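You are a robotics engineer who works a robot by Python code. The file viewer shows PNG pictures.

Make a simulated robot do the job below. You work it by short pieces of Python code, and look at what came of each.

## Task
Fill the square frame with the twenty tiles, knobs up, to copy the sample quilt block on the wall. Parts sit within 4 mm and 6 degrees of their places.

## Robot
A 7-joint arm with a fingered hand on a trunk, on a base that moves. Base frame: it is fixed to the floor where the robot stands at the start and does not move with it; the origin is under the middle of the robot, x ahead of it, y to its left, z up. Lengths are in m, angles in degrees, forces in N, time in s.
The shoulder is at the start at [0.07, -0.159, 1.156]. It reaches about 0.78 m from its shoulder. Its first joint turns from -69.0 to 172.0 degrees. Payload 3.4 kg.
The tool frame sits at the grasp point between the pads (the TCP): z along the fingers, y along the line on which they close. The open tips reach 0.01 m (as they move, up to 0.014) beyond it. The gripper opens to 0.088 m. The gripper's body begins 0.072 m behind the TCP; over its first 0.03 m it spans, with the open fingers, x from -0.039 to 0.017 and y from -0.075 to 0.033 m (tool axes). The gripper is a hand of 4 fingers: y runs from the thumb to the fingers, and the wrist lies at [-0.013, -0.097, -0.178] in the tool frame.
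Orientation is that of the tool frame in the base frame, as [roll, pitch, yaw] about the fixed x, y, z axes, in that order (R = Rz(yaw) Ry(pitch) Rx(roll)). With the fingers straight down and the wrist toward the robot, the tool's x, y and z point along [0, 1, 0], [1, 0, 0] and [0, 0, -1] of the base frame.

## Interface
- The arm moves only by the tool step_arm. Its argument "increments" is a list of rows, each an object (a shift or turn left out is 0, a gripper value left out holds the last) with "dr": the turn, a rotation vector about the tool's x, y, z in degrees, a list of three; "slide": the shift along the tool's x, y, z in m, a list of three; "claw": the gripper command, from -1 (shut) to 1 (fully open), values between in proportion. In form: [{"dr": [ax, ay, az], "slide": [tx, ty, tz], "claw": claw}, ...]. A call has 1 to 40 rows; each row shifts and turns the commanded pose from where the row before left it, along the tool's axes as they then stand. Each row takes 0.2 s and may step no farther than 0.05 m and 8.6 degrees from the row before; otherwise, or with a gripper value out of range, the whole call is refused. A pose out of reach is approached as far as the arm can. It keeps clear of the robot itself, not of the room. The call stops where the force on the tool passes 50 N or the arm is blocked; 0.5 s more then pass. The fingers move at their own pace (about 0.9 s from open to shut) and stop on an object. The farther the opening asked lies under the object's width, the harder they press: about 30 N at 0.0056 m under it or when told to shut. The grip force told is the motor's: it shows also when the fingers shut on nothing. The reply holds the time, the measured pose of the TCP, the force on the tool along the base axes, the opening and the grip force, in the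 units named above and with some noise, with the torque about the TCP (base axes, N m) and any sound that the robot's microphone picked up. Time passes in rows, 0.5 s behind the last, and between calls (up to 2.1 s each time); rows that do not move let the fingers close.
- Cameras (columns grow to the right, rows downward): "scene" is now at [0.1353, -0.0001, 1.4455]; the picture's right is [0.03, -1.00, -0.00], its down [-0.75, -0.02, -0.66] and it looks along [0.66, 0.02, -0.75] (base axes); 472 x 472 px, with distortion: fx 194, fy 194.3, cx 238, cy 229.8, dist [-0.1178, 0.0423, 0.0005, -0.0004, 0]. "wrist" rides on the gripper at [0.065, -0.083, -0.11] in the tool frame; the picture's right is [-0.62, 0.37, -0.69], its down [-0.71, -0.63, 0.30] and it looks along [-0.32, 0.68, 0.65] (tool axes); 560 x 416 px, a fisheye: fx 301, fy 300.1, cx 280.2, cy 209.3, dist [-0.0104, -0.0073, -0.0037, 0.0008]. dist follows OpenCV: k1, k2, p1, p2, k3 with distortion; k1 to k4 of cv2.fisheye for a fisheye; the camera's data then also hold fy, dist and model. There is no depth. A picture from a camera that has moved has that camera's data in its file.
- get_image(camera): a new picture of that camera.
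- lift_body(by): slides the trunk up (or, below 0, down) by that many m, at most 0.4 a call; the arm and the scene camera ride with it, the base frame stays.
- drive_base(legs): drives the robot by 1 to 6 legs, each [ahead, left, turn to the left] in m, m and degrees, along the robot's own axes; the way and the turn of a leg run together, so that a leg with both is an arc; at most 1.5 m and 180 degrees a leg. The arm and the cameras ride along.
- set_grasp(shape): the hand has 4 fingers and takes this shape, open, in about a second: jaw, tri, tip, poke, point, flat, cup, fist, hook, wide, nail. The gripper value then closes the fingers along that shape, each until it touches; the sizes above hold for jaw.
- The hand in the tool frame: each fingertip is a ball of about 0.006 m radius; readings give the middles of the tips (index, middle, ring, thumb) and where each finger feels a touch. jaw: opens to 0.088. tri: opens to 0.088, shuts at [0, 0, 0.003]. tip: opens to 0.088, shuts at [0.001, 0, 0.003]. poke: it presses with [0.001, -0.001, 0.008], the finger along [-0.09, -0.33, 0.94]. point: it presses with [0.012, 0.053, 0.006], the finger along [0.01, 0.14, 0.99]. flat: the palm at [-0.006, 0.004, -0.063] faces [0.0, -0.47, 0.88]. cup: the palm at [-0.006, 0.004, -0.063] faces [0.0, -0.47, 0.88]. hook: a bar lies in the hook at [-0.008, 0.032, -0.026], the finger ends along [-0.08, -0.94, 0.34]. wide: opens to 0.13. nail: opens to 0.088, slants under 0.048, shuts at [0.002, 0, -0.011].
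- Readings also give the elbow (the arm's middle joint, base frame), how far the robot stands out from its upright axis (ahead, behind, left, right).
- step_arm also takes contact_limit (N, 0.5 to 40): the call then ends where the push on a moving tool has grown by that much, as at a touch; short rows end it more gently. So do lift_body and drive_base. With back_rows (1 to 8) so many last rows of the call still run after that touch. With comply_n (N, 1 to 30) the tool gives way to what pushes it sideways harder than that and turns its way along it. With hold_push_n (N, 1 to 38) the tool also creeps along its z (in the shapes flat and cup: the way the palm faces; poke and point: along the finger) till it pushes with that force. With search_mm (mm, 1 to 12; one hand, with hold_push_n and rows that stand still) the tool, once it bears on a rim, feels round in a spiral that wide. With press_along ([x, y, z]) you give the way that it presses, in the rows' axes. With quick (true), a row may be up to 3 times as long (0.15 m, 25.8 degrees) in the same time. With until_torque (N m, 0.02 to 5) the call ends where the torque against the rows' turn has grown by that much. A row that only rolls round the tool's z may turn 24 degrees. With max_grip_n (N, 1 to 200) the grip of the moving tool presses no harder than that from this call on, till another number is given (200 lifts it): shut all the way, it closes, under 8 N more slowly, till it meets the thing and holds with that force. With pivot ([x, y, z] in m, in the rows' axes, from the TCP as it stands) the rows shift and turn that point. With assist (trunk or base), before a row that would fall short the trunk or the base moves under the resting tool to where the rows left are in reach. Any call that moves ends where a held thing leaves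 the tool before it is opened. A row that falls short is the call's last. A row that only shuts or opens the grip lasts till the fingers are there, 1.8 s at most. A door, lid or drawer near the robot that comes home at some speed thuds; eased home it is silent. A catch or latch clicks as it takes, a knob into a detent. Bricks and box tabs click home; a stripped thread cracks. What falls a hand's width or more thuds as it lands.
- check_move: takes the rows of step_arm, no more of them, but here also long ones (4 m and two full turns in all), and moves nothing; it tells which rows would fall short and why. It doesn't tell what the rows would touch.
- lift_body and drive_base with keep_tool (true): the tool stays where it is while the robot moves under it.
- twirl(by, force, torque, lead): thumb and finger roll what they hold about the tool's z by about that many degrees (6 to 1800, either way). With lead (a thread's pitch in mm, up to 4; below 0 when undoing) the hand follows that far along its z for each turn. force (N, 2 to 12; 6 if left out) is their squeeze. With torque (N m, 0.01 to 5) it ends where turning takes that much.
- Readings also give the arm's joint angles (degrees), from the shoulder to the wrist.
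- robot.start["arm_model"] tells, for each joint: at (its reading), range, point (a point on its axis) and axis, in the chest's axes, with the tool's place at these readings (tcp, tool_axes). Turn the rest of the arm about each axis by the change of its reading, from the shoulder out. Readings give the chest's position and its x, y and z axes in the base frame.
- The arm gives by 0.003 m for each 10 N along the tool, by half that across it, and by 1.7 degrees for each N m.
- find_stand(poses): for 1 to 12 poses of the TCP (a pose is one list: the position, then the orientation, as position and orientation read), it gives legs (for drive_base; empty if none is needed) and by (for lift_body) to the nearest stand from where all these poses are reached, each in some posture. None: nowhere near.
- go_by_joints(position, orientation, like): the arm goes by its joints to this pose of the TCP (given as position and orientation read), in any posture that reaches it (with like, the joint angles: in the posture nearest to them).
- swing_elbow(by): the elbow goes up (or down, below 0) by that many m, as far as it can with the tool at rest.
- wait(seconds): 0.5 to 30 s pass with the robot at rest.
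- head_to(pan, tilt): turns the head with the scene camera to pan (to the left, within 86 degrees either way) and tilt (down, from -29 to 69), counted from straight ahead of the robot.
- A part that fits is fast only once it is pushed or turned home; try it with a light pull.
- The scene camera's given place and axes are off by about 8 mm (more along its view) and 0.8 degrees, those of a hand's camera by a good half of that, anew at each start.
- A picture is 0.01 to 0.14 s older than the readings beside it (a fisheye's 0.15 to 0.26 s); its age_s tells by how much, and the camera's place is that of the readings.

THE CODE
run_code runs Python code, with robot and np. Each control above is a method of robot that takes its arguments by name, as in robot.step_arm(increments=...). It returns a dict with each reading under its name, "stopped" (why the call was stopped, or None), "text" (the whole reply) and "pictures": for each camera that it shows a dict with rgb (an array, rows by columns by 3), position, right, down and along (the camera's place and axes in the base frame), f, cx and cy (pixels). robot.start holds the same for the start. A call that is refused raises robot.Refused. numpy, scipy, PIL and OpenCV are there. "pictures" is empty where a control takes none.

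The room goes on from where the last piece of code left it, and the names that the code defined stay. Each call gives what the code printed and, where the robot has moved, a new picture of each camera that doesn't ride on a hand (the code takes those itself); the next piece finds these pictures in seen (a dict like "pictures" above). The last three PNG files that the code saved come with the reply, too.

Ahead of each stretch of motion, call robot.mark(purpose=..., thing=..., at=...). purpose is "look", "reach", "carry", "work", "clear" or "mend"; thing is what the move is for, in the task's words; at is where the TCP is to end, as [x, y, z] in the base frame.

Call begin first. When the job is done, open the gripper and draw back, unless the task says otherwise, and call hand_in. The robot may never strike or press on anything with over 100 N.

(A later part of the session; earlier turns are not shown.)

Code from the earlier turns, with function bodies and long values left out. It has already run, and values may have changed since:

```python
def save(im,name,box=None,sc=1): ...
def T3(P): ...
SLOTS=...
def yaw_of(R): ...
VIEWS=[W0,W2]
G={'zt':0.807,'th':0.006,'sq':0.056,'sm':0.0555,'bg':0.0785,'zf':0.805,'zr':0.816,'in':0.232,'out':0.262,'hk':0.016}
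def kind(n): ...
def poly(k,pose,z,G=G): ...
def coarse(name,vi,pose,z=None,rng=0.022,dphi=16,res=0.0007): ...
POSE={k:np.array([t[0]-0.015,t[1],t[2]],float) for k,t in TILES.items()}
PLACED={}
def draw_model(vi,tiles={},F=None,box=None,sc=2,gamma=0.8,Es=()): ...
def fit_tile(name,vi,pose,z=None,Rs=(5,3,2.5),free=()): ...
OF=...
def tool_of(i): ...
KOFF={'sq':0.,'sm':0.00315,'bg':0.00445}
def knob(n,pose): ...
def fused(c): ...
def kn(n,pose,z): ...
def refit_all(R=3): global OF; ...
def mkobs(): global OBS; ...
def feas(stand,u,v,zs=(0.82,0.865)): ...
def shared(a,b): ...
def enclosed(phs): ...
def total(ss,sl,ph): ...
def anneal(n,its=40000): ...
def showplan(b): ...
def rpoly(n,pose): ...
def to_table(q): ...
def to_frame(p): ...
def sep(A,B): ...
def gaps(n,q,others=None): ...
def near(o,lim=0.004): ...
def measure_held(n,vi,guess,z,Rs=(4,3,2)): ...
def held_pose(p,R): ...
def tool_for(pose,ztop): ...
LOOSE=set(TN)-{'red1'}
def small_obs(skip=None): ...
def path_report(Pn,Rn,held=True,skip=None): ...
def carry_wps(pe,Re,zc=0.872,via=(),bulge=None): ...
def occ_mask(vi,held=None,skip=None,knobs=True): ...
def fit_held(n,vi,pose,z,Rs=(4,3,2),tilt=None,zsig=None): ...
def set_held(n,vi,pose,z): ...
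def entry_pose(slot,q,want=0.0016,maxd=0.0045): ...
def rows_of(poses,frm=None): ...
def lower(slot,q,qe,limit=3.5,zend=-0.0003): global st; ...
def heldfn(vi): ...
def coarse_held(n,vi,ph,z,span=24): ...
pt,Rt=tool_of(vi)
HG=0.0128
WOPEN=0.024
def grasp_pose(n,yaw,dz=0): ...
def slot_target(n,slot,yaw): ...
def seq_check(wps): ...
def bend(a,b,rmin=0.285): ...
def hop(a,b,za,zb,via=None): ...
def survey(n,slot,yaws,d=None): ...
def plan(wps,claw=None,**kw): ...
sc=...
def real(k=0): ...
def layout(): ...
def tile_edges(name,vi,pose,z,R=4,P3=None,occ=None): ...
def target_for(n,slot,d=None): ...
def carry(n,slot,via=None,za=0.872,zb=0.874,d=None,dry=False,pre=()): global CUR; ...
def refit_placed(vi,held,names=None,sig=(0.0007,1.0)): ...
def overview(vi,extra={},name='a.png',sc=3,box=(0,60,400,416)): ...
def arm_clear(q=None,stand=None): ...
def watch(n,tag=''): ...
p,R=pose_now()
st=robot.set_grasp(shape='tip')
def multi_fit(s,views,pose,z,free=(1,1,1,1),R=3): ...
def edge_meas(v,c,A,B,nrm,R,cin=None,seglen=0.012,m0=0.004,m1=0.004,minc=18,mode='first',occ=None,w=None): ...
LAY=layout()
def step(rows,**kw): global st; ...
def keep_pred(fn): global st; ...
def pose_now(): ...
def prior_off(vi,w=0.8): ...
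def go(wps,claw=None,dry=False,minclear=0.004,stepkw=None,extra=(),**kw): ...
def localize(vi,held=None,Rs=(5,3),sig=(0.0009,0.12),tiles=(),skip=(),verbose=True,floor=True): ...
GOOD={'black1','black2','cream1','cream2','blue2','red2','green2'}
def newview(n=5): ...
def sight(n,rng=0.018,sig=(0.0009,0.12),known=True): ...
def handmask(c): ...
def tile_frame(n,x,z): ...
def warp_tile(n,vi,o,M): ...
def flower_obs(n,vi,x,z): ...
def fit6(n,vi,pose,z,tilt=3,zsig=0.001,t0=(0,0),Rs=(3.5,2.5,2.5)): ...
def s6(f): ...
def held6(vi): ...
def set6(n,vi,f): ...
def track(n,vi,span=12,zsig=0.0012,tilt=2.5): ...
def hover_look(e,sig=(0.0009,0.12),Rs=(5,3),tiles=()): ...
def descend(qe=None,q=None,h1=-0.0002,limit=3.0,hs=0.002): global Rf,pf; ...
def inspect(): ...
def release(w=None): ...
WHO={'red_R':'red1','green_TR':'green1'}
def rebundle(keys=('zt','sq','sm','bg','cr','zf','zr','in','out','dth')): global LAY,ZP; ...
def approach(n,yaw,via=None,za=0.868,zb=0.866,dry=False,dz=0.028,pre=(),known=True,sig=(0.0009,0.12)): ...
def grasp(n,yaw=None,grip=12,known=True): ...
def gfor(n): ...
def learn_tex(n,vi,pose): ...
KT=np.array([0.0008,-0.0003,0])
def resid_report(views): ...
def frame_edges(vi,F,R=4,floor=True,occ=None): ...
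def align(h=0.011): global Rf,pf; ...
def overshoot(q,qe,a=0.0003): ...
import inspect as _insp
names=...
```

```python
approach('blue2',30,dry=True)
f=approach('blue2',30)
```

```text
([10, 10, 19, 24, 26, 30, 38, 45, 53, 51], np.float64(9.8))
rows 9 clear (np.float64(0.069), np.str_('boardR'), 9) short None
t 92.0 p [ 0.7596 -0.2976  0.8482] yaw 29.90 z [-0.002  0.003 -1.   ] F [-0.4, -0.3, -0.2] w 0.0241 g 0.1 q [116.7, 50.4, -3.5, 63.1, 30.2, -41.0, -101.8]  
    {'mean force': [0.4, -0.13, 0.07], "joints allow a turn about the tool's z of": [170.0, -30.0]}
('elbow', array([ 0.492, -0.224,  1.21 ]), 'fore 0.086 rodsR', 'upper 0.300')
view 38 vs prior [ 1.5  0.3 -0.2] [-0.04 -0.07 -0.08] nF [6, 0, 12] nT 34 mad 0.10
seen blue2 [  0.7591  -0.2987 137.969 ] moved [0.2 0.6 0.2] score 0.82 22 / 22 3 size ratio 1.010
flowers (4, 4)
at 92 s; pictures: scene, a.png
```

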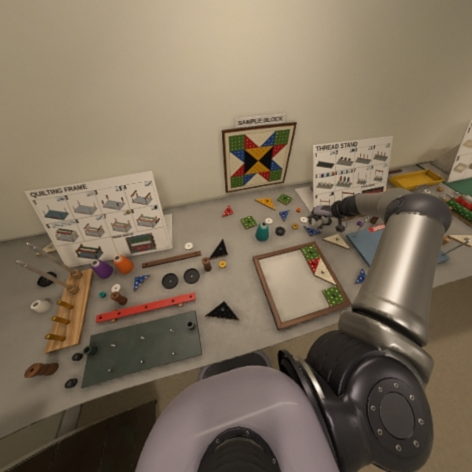

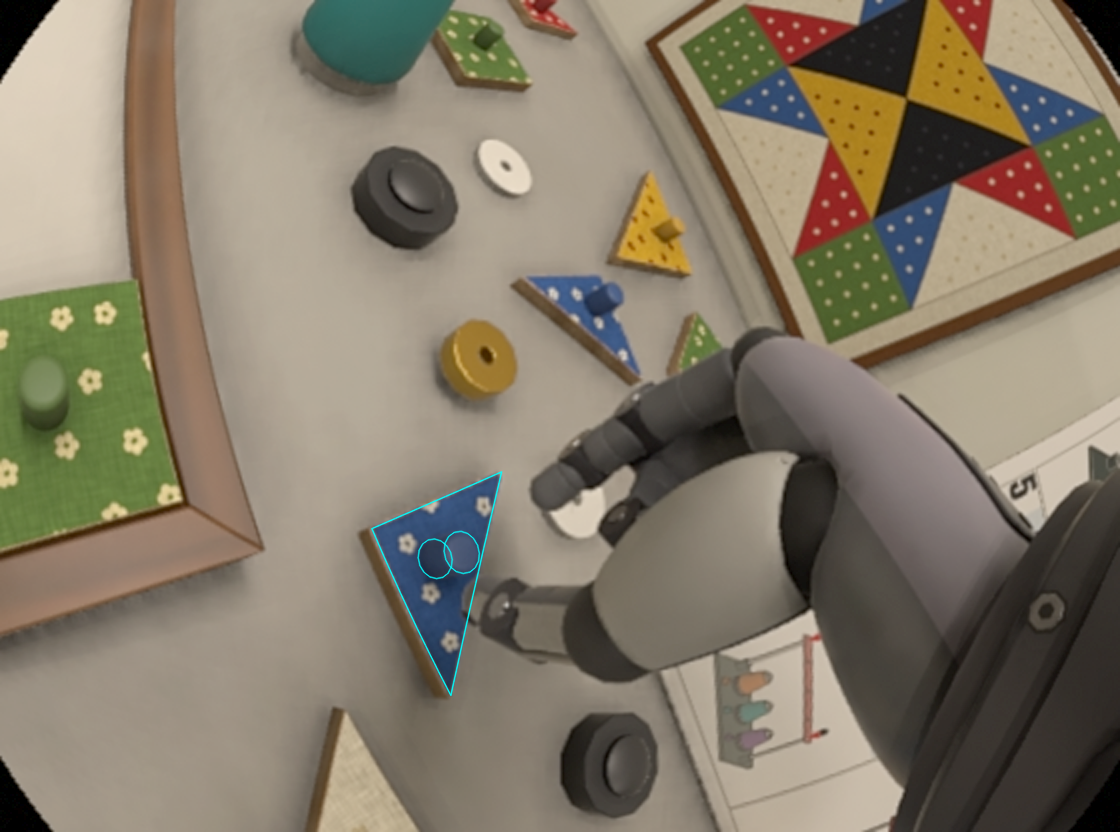

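```python
ok=grasp('blue2');print(ok)
if ok: carry('blue2','blue_R',dry=True)
```

```text
t 95.0 p [ 0.755  -0.2973  0.821 ] yaw 29.90 z [-0.002  0.003 -1.   ] F [1.1, -0.7, -0.4] w 0.0081 g 12.4 q [110.3, 50.7, -0.6, 60.5, 33.7, -40.7, -105.3]  
    {'mean force': [0.04, 0.09, 0.03], 'touch': [[0.0019, 0.0047, 0.0036], None, None, [-0.0002, -0.0067, 0.0024]], "joints allow a turn about the tool's z of": [170.0, -30.0]}
view 39 vs prior [-1.4 -0.4 -0.5] [-0.05  0.04 -0.08] nF [3, 0, 10] nT 33 mad 0.11
arrive err [-1.8 -0.4 -0.5] tile moved [-1.7 -0.7  2.9] knob in tool [ 0.4 -0.5  1.4] dz 0.5 tilt [-0.4  1.2] sd [0.4 0.4 0.9] edges 18/18 flowers 2 rms 0.04
True
target [ -0.0387  -0.077  135.    ] {'wR': 0.6, 'red_R': 2.34, 'green_BR': 1.21, 'cream_R': 0.46} entry [0.3 1.8 0. ] {'wR': 2.43, 'red_R': 2.79, 'green_BR': 1.52, 'cream_R': 1.51}
([31, 30, 34, 33, 32, 24, 18, 19, 19, 18, 20, 11], np.float64(7.7))
rows 11 clear (np.float64(0.063), np.str_('boardR'), 9) short None
at 95 s; pictures: scene, b.png
```

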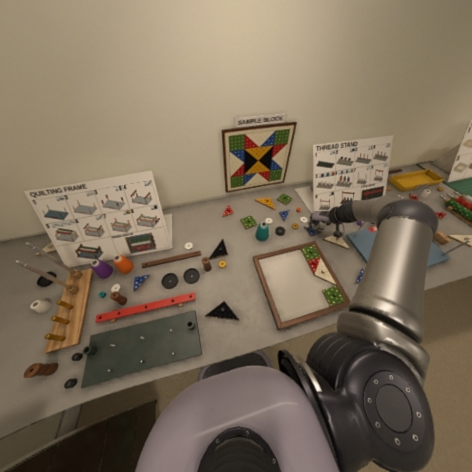

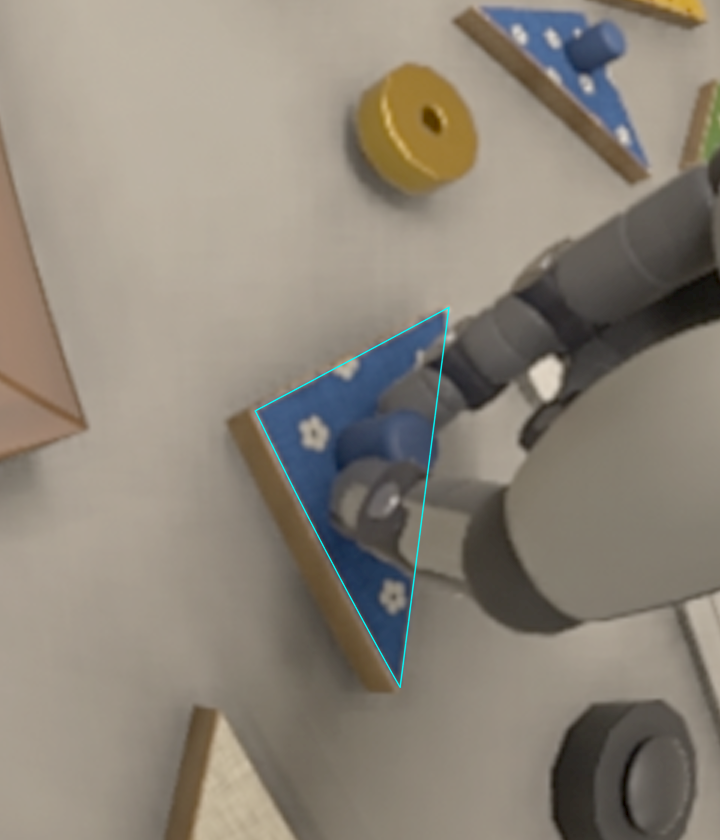

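```python
f=carry('blue2','blue_R');print(arm_clear())
```

```text
target [ -0.0387  -0.077  135.    ] {'wR': 0.6, 'red_R': 2.34, 'green_BR': 1.21, 'cream_R': 0.46} entry [0.3 1.8 0. ] {'wR': 2.43, 'red_R': 2.79, 'green_BR': 1.52, 'cream_R': 1.51}
t 97.8 p [ 0.5334 -0.2204  0.8486] yaw 23.40 z [ 0.015  0.01  -1.   ] F [-1.0, -0.4, 0.2] w 0.0081 g 12.0 q [164.9, 49.5, -57.2, 123.9, 76.1, -28.5, -167.1]  
    {'mean force': [0.05, 0.37, -0.11], 'touch': [[0.0015, 0.0048, 0.0028], None, None, [-0.0002, -0.0074, 0.0021]], "joints allow a turn about the tool's z of": [0.0, -180.0]}
view 40 vs prior [-0.3 -0.7  0.9] [0.07 0.06 0.01] nF [24, 11, 34] nT 35 mad 0.06
in hand: shift [ 0.4 -0.2  0.2] tilt change [-0.   1.7] dz -0.3 tilt [0.2 1.9] sd [0.4 0.4 1. ] edges 18/18 flowers 2 rms 0.08 height 14.4
refit {'green_BR': ([0.1, 0.0, -0.0], 35, 35)}
target [ -0.0387  -0.077  135.    ] {'wR': 0.6, 'red_R': 2.34, 'green_BR': 1.15, 'cream_R': 0.46} entry [0.4 1.9 0. ] {'wR': 2.5, 'red_R': 2.78, 'green_BR': 1.53, 'cream_R': 1.51}
('elbow', array([ 0.378, -0.236,  1.309]), 'fore 0.161 rodsR', 'upper 0.388')
at 98 s; pictures: scene, a.png
```

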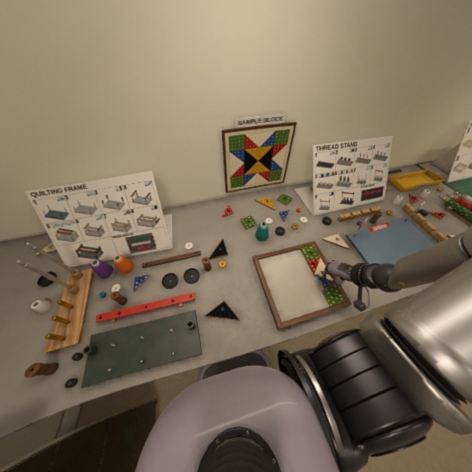

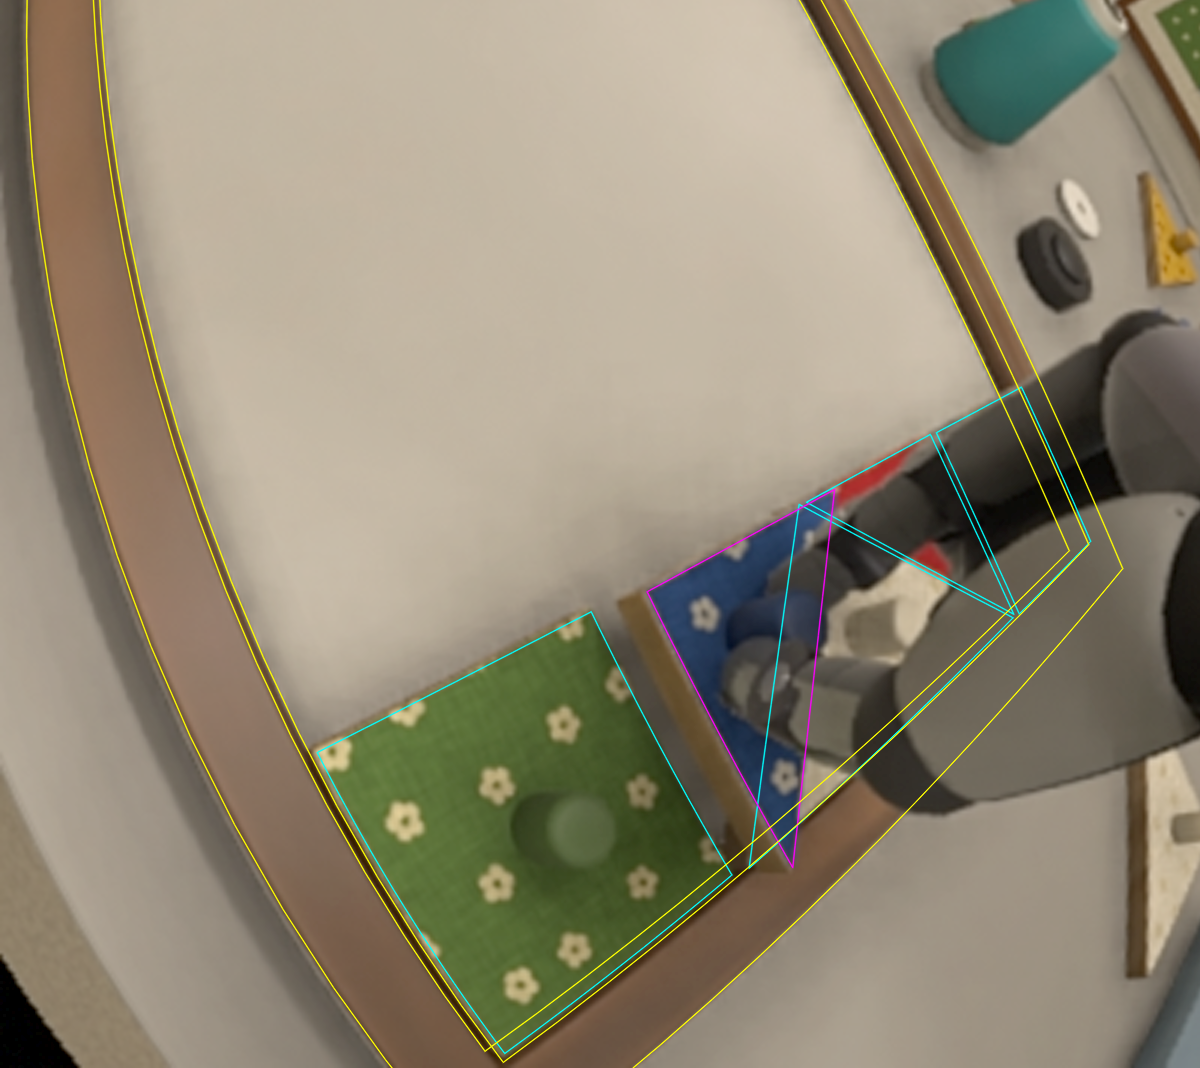

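```python
f=descend(q=overshoot(CUR['q'],CUR['qe']))
```

```text
t 100.0 p [ 0.5346 -0.2216  0.8337] yaw 23.44 z [ 0.054  0.01  -0.998] F [0.5, -0.2, -0.4] w 0.0081 g 12.4 q [169.6, 55.4, -60.0, 122.4, 76.3, -26.2, -172.1]  
    {'mean force': [-0.2, 0.07, 0.4], 'touch': [[0.0008, 0.0049, 0.0034], None, None, [0.0007, -0.0069, 0.0019]], "joints allow a turn about the tool's z of": [0.0, -180.0]}
view 41 vs prior [ 0.7  0.3 -0.3] [ 0.06 -0.11  0.12] nF [24, 11, 24] nT 29 mad 0.08
in hand: shift [-0.4  0.2 -1.1] tilt change [-0.2 -0.9] dz 0.3 tilt [-0.1 -1.2] sd [0.4 0.4 1. ] edges 18/18 flowers 2 rms 0.04 height -0.3
tool err [ 0.9  0.2 -0.4] corner heights [-0.7 -0.6  0.5] ERR [ 0.64  0.17 -0.91] {'wR': 1.07, 'red_R': 1.99, 'green_BR': 1.28, 'cream_R': -0.49}
at 100 s; pictures: scene, b.png
```

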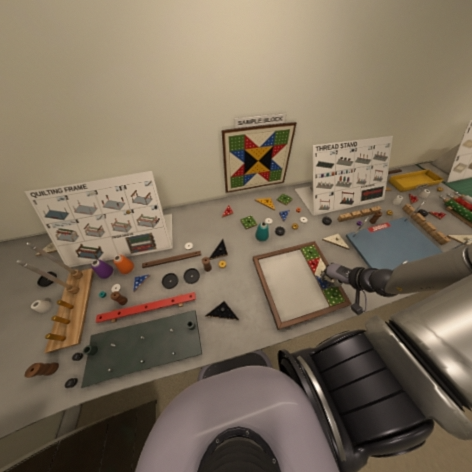

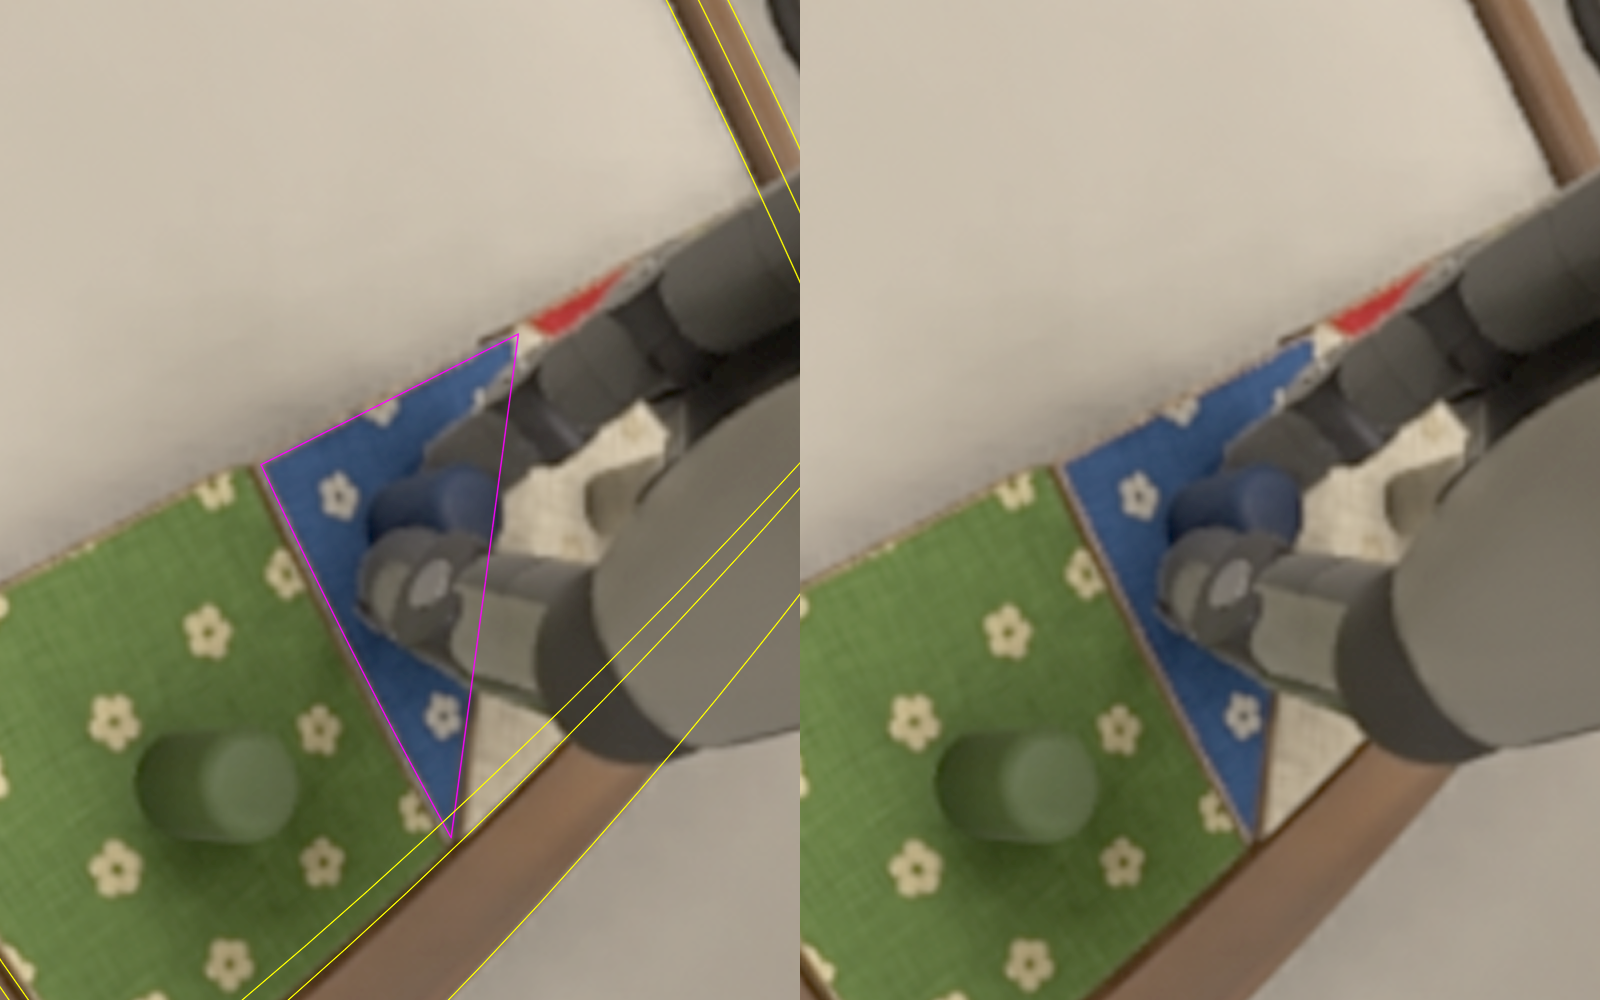

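```python
f=release()
survey('blue3','blue_T',[-100,-50,-40,-30,-20,-10,0,10])
```

```text
t 101.5 p [ 0.5345 -0.2215  0.8337] yaw 23.44 z [ 0.054  0.01  -0.998] F [0.4, -0.1, 0.4] w 0.025 g 0.1 q [169.6, 55.4, -60.0, 122.4, 76.3, -26.2, -172.1]  
    {'mean force': [-0.14, 0.09, 0.21], "joints allow a turn about the tool's z of": [0.0, -180.0]}
view 42 vs prior [ 0.   0.1 -0.2] [0.01 0.01 0.05] nF [24, 11, 23] nT 27 mad 0.07
released ERR [-0.04  0.16 -1.69] 12 / 13 flat? dz -0.8 tilt [-0.1 -0.3] sd [0.7 0.5 0.9] edges 12/13 flowers 1 rms 0.03 {'wR': 1.32, 'red_R': 2.67, 'green_BR': 0.11, 'cream_R': -0.55} refit {'green_BR': ([0.1, -0.0, 0.0], 26, 26)}
blue3 blue_T turn 11
   -100 (np.float64(0.018), np.str_('rodsR')) (33, np.float64(0.136), np.float64(0.372)) (29, np.float64(0.187), np.float64(0.354)) None
   -50 (np.float64(0.024), np.str_('rodsR')) (31, np.float64(0.114), np.float64(0.365)) (18, np.float64(0.173), np.float64(0.311)) None
   -40 (np.float64(0.031), np.str_('rodsR')) (33, np.float64(0.106), np.float64(0.374)) (18, np.float64(0.175), np.float64(0.312)) None
   -30 (np.float64(0.034), np.str_('rodsR')) (30, np.float64(0.098), np.float64(0.384)) (19, np.float64(0.182), np.float64(0.317)) None
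   -20 (np.float64(0.034), np.str_('rodsR')) (27, np.float64(0.089), np.float64(0.398)) (21, np.float64(0.187), np.float64(0.324)) None
   -10 (np.float64(0.034), np.str_('rodsR')) (25, np.float64(0.079), np.float64(0.412)) (24, np.float64(0.194), np.float64(0.335)) None
   0 (np.float64(0.031), np.str_('rodsR')) (22, np.float64(0.068), np.float64(0.428)) (27, np.float64(0.199), np.float64(0.347)) None
   10 (np.float64(0.021), np.str_('rodsR')) (19, np.float64(0.058), np.float64(0.443)) (31, np.float64(0.206), np.float64(0.362)) None
at 102 s; pictures: scene, a.png
```

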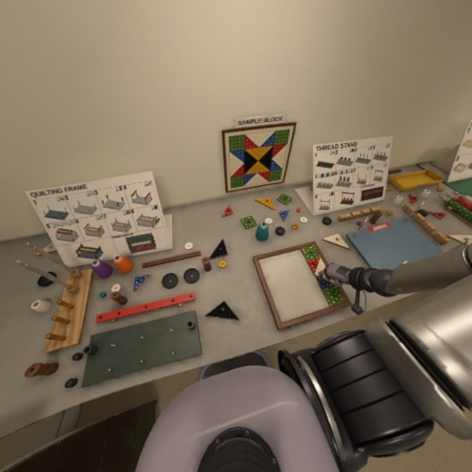

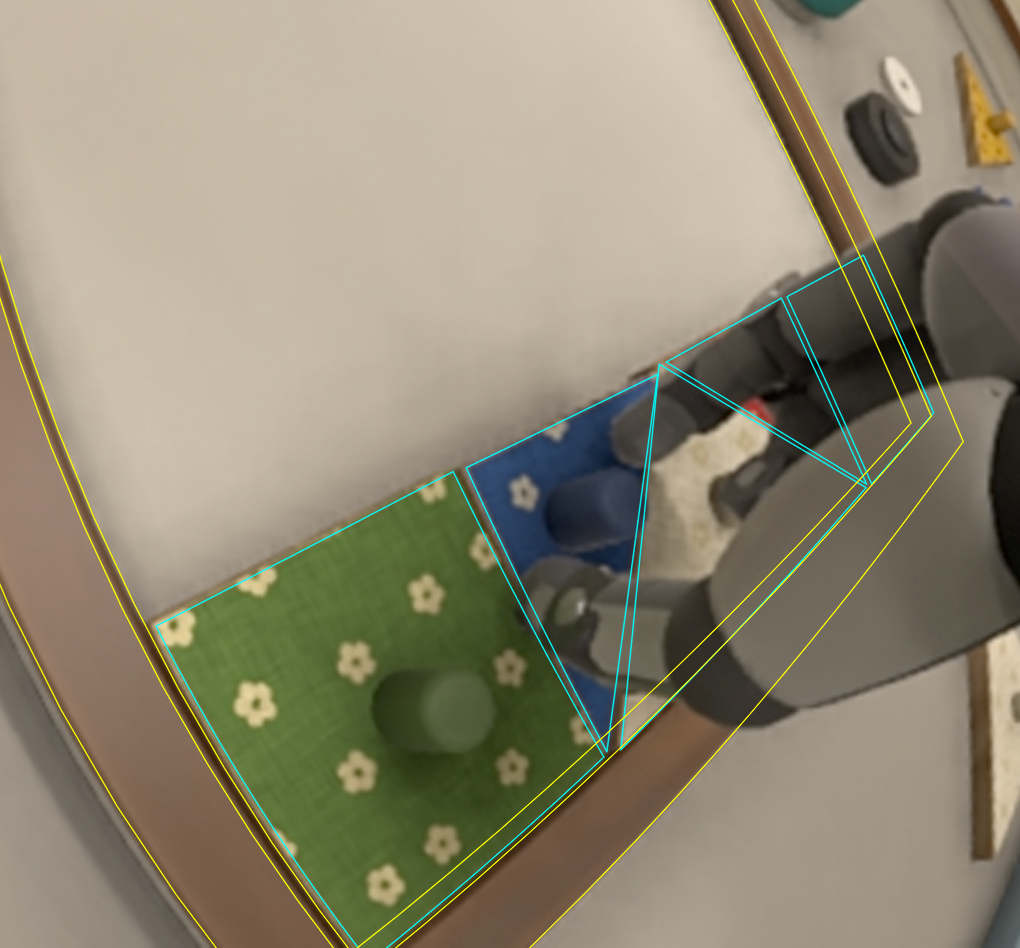

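```python
approach('blue3',-15,dry=True)
f=approach('blue3',-15)
```

```text
([16, 11, 19, 26, 37, 42, 64, 89, 75, 71], np.float64(10.9))
rows 9 clear (np.float64(0.034), np.str_('rodsR'), 16) short None
t 103.8 p [ 0.5112 -0.3809  0.8496] yaw -15.20 z [ 0.001 -0.004 -1.   ] F [-0.2, -0.6, -0.2] w 0.0251 g 0.2 q [149.8, 48.9, -62.7, 105.5, 96.6, -38.4, -145.4]  
    {'mean force': [0.6, 0.1, -0.26], "joints allow a turn about the tool's z of": [260.0, -150.0]}
('elbow', array([ 0.414, -0.236,  1.292]), 'fore 0.101 rodsR', 'upper 0.368')
view 43 vs prior [-0.2  1.4  0.9] [-0.02 -0.07  0.02] nF [0, 0, 2] nT 125 mad 0.12
seen blue3 [   0.516    -0.3783 -146.2723] moved [0.5 0.4 0.4] score 0.83 21 / 21 3 size ratio 1.010
flowers (3, 3)
at 104 s; pictures: scene, a.png
```

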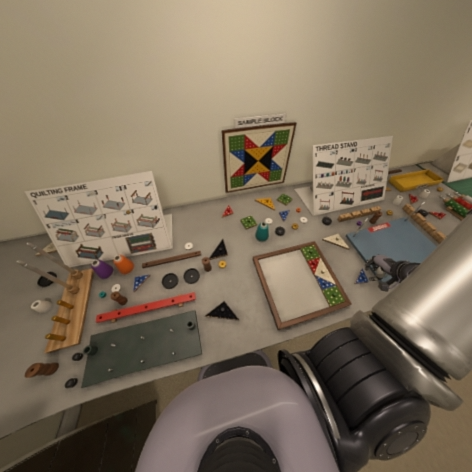

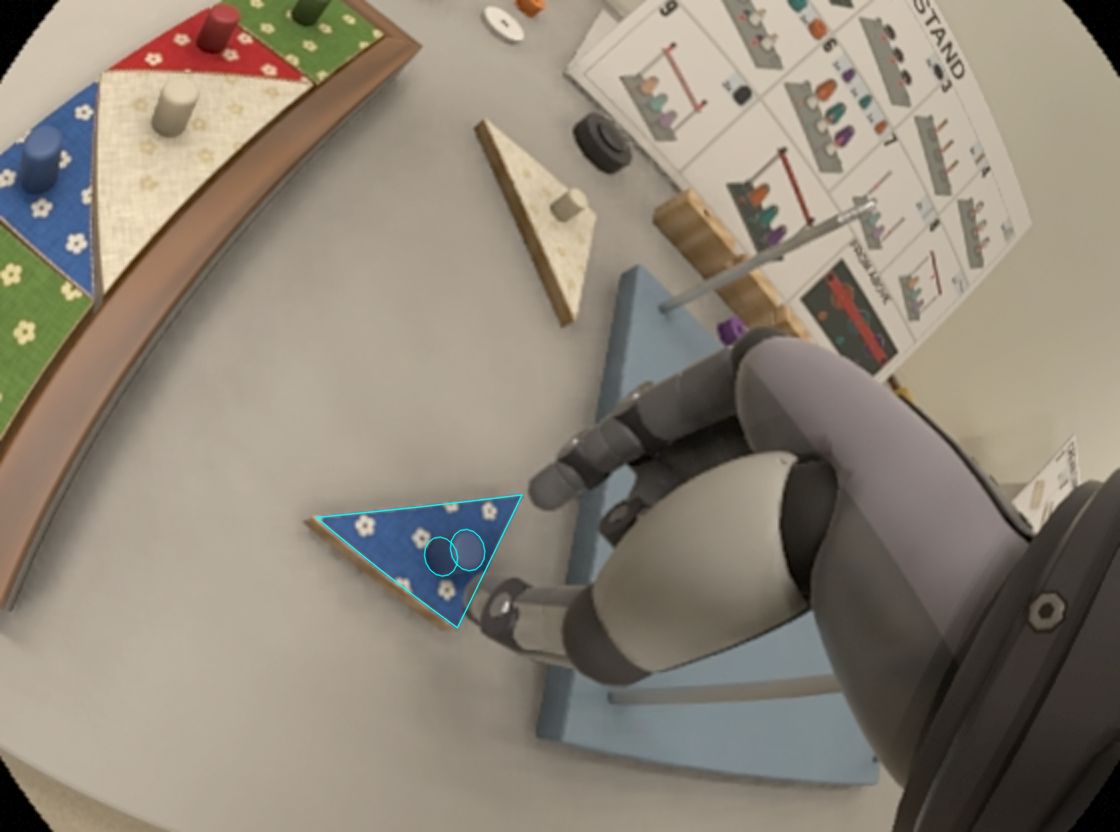

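```python
ok=grasp('blue3');print(ok)
if ok: carry('blue3','blue_T',dry=True)
```

```text
t 107.1 p [ 0.5122 -0.3811  0.8216] yaw -15.10 z [ 0.002 -0.    -1.   ] F [-0.7, 0.1, -0.4] w 0.0002 g 5.0 q [147.9, 54.4, -59.3, 102.4, 98.8, -36.6, -149.6] STOP stopped in row 7: the held thing left the tool; the commanded pose is now the measured one
    {'mean force': [0.0, -0.04, 0.08], "joints allow a turn about the tool's z of": [50.0, -150.0], 'stopped in row 7': 'the held thing left the tool; the commanded pose is now the measured one'}
view 44 vs prior [ 0.8  0.3 -0.1] [-0.09 -0.01  0.06] nF [0, 0, 0] nT 91 mad 0.12
Traceback (most recent call last):
  File "code90", line 1, in <module>
    ok=grasp('blue3');print(ok)
  File "code71", line 26, in grasp
    pt,Rt=tool_of(vi);p=coarse_held(n,vi,POSE[n],G['zt'],12);f=fit6(n,vi,p,G['zt']+0.0005,tilt=2,zsig=0.001);set6(n,vi,f)
                        ~~~~~~~~~~~^^^^^^^^^^^^^^^^^^^^^^^^^
  File "code44", line 9, in coarse_held
    return best[1]
           ~~~~^^^
TypeError: 'NoneType' object is not subscriptable
at 107 s; pictures: scene
```

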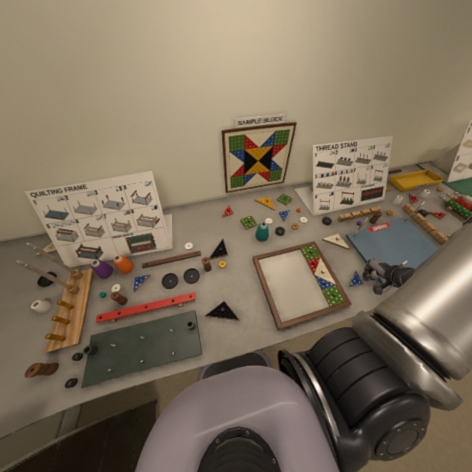

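```python
print(st['text'])
vi=len(VIEWS)-1
save(draw_model(vi,{'a':poly(kind('blue3'),POSE['blue3'],G['zt'],gfor('blue3')),**kn('blue3',POSE['blue3'],G['zt'])},None,None,2,0.7),'a.png')
print(KT,HG,KOFF,WOPEN)
```

```text
t: 107.1
position: [0.5866, -0.252, 0.8216]
orientation: [179.9, 0.0, 88.3]
force: [-0.7, 0.1, -0.4]
mean force: [0.0, -0.04, 0.08]
moment: [-0.01, 0.01, -0.03]
width: 0.0002
gripper_force: 5.0
shape: tip
fingertips: [[0.001, 0.0035, 0.0045], [-0.0072, -0.0034, -0.0386], [-0.0215, -0.0061, -0.047], [-0.0006, -0.0075, 0.0033]]
joint angles: [147.9, 54.4, -59.3, 102.4, 98.8, -36.6, -149.6]
elbow: [0.4567, -0.1494, 1.269]
joints allow a turn about the tool's z of: [50.0, -150.0]
trunk travel left (down, up): [-0.778, 0.062]
robot x, y, heading: [0.2091, 0.2066, 13.5]
stands out: [0.299, 0.252, 0.263, 0.577]
chest position: [0.2096, 0.2028, 1.1551]
chest axes: [[0.9731, 0.2304, 0.0001], [-0.2304, 0.9731, 0.002], [0.0004, -0.0019, 1.0]]
head pan, tilt: [-15.1, 51.9]
stopped in row 7: the held thing left the tool; the commanded pose is now the measured one
[ 0.0008 -0.0003  0.    ] 0.0128 {'sq': 0.0, 'sm': 0.00315, 'bg': 0.00445} 0.024
at 107 s; pictures: a.png
```

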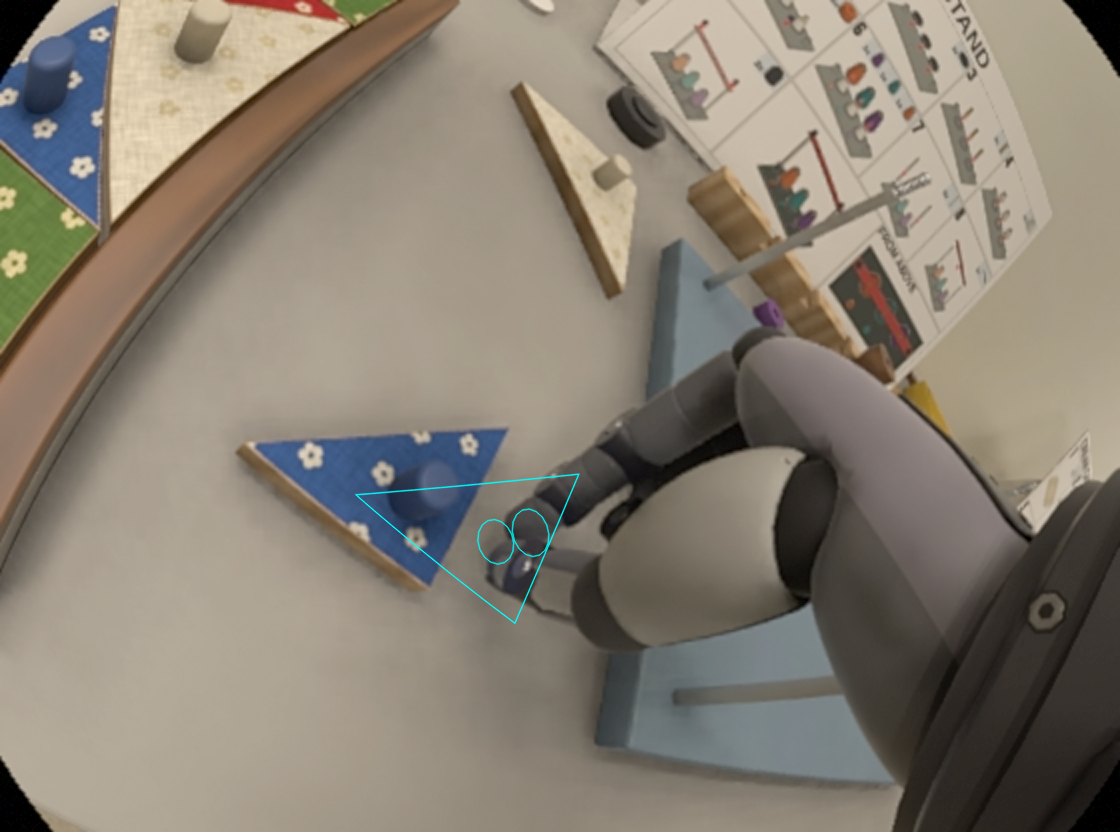

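```python
n='blue3';old=POSE[n].copy();g=grasp_pose(n,-15)
for v in (43,44):
    pt,Rt=tool_of(v);print(v,pt.round(4),yaw_of(Rt),'knob in tool',(Rt.T@(np.r_[knob(n,old),G['zt']+0.0098]-pt)*1000).round(1), np.round(OF[v],4))
print('goal',g[0])
p,sc=coarse(n,44,old+[0.008,0.018,0],rng=0.015);f=fit_tile(n,44,p,Rs=(4,3,2.5));print(f['pose'],sc,f['inl'],f['n'],f['sides'])
pt,Rt=tool_of(44);print('now knob in tool',(Rt.T@(np.r_[knob(n,f['pose']),G['zt']+0.0098]-pt)*1000).round(1))
im1=draw_model(43,kn(n,old,G['zt']),None,(180,230,300,350),7,0.5);im2=draw_model(44,kn(n,f['pose'],G['zt']),None,(180,200,300,320),7,0.5)
save(np.hstack([im1,im2]),'a.png')
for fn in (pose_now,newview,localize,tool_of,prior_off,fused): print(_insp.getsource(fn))
```

```text
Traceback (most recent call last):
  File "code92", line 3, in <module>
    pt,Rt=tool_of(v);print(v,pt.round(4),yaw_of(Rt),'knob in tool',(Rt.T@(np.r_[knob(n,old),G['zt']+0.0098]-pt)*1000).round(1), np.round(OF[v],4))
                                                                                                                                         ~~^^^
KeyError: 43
at 107 s; pictures: none, as the robot has not moved
```

```python
for v in (43,44):
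    pt,Rt=tool_of(v);print(v,pt.round(4),yaw_of(Rt),'knob in tool',(Rt.T@(np.r_[knob(n,old),G['zt']+0.0098]-pt)*1000).round(1))
print('goal',g[0])
p,sc=coarse(n,44,old+[0.008,0.018,0],rng=0.015);f=fit_tile(n,44,p,Rs=(4,3,2.5));print(f['pose'],sc,f['inl'],f['n'],f['sides'])
pt,Rt=tool_of(44);print('now knob in tool',(Rt.T@(np.r_[knob(n,f['pose']),G['zt']+0.0098]-pt)*1000).round(1))
im1=draw_model(43,kn(n,old,G['zt']),None,(180,230,300,350),7,0.5);im2=draw_model(44,kn(n,f['pose'],G['zt']),None,(180,200,300,320),7,0.5)
save(np.hstack([im1,im2]),'a.png')
```

```text
43 [ 0.5125 -0.3798  0.8501] -15.108277448069027 knob in tool [ 0.   0.9 32. ]
44 [ 0.5131 -0.3812  0.821 ] -15.024592076054349 knob in tool [1.2 0.  3. ]
goal [ 0.5135 -0.3809  0.821 ]
[   0.5145   -0.3506 -144.4701] 0.8992134 25 26 3
now knob in tool [27.5 -8.6  2.9]
at 107 s; pictures: a.png
```

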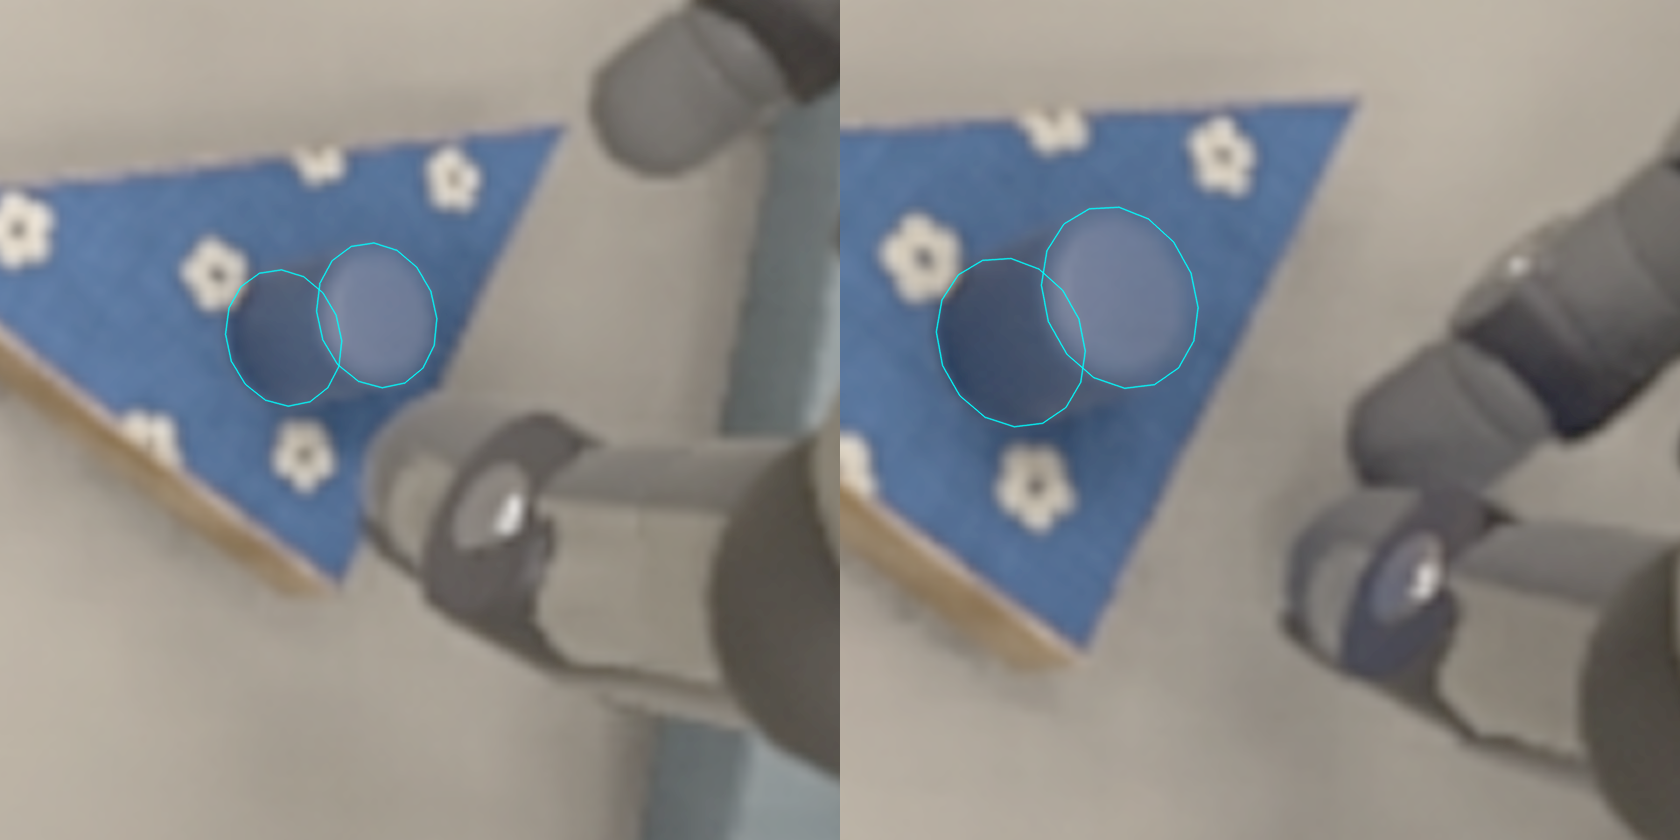

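```python
NEWP=f['pose'].copy()
print(VIEWS[44].keys())
for i in range(14,45):
    p,R=tool_of(i);print(i,VIEWS[i].get('t'),p.round(4),round(yaw_of(R),1),VIEWS[i].get('w'),VIEWS[i].get('width'),VIEWS[i].get('shape'))
```

```text
dict_keys(['position', 'right', 'down', 'along', 'f', 'cx', 'cy', 'fy', 'dist', 'model', 'age_s', 'rgb', 'tcp', 'tips', 't', '_T', 'f32', 'mask'])
14 34.1 [ 0.6184 -0.2197  0.8329] -98.5 None None None
15 37.8 [0.7781 0.0137 0.8488] -0.2 None None None
16 40.8 [0.775  0.0145 0.8209] -0.1 None None None
17 43.8 [ 0.6568 -0.2286  0.8485] 14.4 None None None
18 44.4 [ 0.6566 -0.2283  0.8485] 14.3 None None None
19 45.4 [ 0.6572 -0.2294  0.8488] 14.3 None None None
20 45.9 [ 0.6572 -0.2294  0.8488] 14.3 None None None
21 46.4 [ 0.6572 -0.2294  0.8488] 14.2 None None None
22 46.9 [ 0.6572 -0.2294  0.8488] 14.3 None None None
23 46.9 [ 0.6567 -0.2286  0.8484] 14.3 None None None
24 50.7 [ 0.6571 -0.2293  0.834 ] 17.8 None None None
25 52.1 [ 0.6573 -0.23    0.834 ] 17.8 None None None
26 54.3 [ 0.6573 -0.2297  0.8682] 17.7 None None None
27 58.3 [0.8797 0.0329 0.8495] 35.0 None None None
28 61.2 [0.8803 0.032  0.8216] 35.0 None None None
29 67.0 [ 0.4908 -0.2342  0.8482] 31.1 None None None
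30 69.2 [ 0.4893 -0.2328  0.8351] 33.2 None None None
31 70.9 [ 0.4887 -0.233   0.8343] 33.0 None None None
32 76.1 [0.932  0.1593 0.8495] 14.9 None None None
33 79.1 [0.9328 0.1605 0.8211] 14.9 None None None
34 84.4 [ 0.5765 -0.2363  0.8499] 62.2 None None None
35 85.9 [ 0.5748 -0.2366  0.8459] 64.7 None None None
36 87.9 [ 0.5755 -0.2367  0.8357] 64.7 None None None
37 89.5 [ 0.5759 -0.2366  0.835 ] 64.7 None None None
38 92.0 [ 0.7591 -0.2973  0.8488] 29.8 None None None
39 95.0 [ 0.7556 -0.2976  0.8206] 29.8 None None None
40 97.8 [ 0.5336 -0.2205  0.8487] 23.4 None None None
41 100.0 [ 0.5341 -0.2214  0.8336] 23.5 None None None
42 101.5 [ 0.5342 -0.2213  0.8334] 23.5 None None None
43 103.8 [ 0.5125 -0.3798  0.8501] -15.1 None None None
44 107.1 [ 0.5131 -0.3812  0.821 ] -15.0 None None None
at 107 s; pictures: none, as the robot has not moved
```

```python
for n_,v,p0 in [('green1',15,[0.7766,0.0111,-11.4]),('green2',27,[0.88,0.0343,3.5]),('cream1',32,[0.9269,0.1583,42.4]),('blue2',38,[0.759,-0.2987,138]),('blue3',43,old)]:
    p,sc=coarse(n_,v,np.array(p0,float),rng=0.008);f=fit_tile(n_,v,p,Rs=(4,3,2.5));fs_=fit_tile(n_,v,f['pose'],Rs=(3,),free=('s',))
    pt,Rt=tool_of(v+1);K=np.r_[knob(n_,f['pose']),G['zt']+0.0098]
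    p1,R1=tool_of(v)
    rp=lambda i:T3(np.array(VIEWS[i]['tcp'][0]))
    k_raw=Rt.T@(K-(p1+rp(v+1)-rp(v)))
    print(n_,f['pose'].round(4),'pre-pinch knob in tool (vision)',(Rt.T@(K-pt)*1000).round(1),'(readings)',(k_raw*1000).round(1),'size %.3f'%(fs_['size']/gfor(n_)[kind(n_)]),'tips',np.array(VIEWS[v+1]['tips'])[[0,3]].round(4).tolist())
for v in (28,29,30,33,34,35,36,39,40,41): print(v,(np.array(VIEWS[v]['tips'])[[0,3]]*1000).round(1).tolist())
ims=[draw_model(v,{},None,(190,220,310,340),4,0.5) for v in (28,33,39,40,41,44)]
save(np.vstack([np.hstack(ims[:3]),np.hstack(ims[3:])]),'a.png')
```

```text
green1 [  0.7767   0.0108 -11.5084] pre-pinch knob in tool (vision) [-3.7  1.7  2.9] (readings) [-4.2  3.   2.9] size 0.999 tips [[0.0067, 0.0039, 0.0029], [0.0015, -0.0079, 0.0018]]
green2 [0.8802 0.0327 2.2459] pre-pinch knob in tool (vision) [0.6 0.3 3.6] (readings) [ 0.4 -3.2  1.1] size 1.002 tips [[-0.0001, 0.0093, 0.003], [-0.0001, -0.01, 0.0029]]
cream1 [ 0.9292  0.1579 39.1499] pre-pinch knob in tool (vision) [ 0.3 -0.1  3.1] (readings) [-0.1 -0.6  1.5] size 0.999 tips [[0.0011, 0.0077, 0.0038], [-0.0003, -0.0127, 0.0019]]
blue2 [  0.7591  -0.2987 137.9652] pre-pinch knob in tool (vision) [0.3 1.5 2.5] (readings) [-0.8  2.1  3.5] size 1.010 tips [[0.0011, 0.008, 0.0025], [-0.0006, -0.0116, 0.002]]
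blue3 [   0.516    -0.3783 -146.2724] pre-pinch knob in tool (vision) [1.2 0.  3. ] (readings) [-0.1 -0.   4. ] size 1.010 tips [[0.001, 0.0035, 0.0045], [-0.0006, -0.0075, 0.0033]]
28 [[-0.1, 9.3, 3.0], [-0.1, -10.0, 2.9]]
29 [[-0.1, 9.3, 3.0], [-0.2, -9.2, 2.6]]
30 [[-0.1, 9.3, 3.0], [-0.2, -9.2, 2.6]]
33 [[1.1, 7.7, 3.8], [-0.3, -12.7, 1.9]]
34 [[1.1, 7.7, 3.8], [0.5, -10.8, 2.4]]
35 [[1.1, 7.7, 3.8], [0.5, -10.8, 2.4]]
36 [[1.1, 7.7, 3.8], [0.5, -10.8, 2.4]]
39 [[1.1, 8.0, 2.5], [-0.6, -11.6, 2.0]]
40 [[1.1, 8.0, 2.5], [0.4, -9.4, 2.0]]
41 [[1.1, 8.0, 2.5], [0.1, -11.3, 1.9]]
at 107 s; pictures: a.png
```

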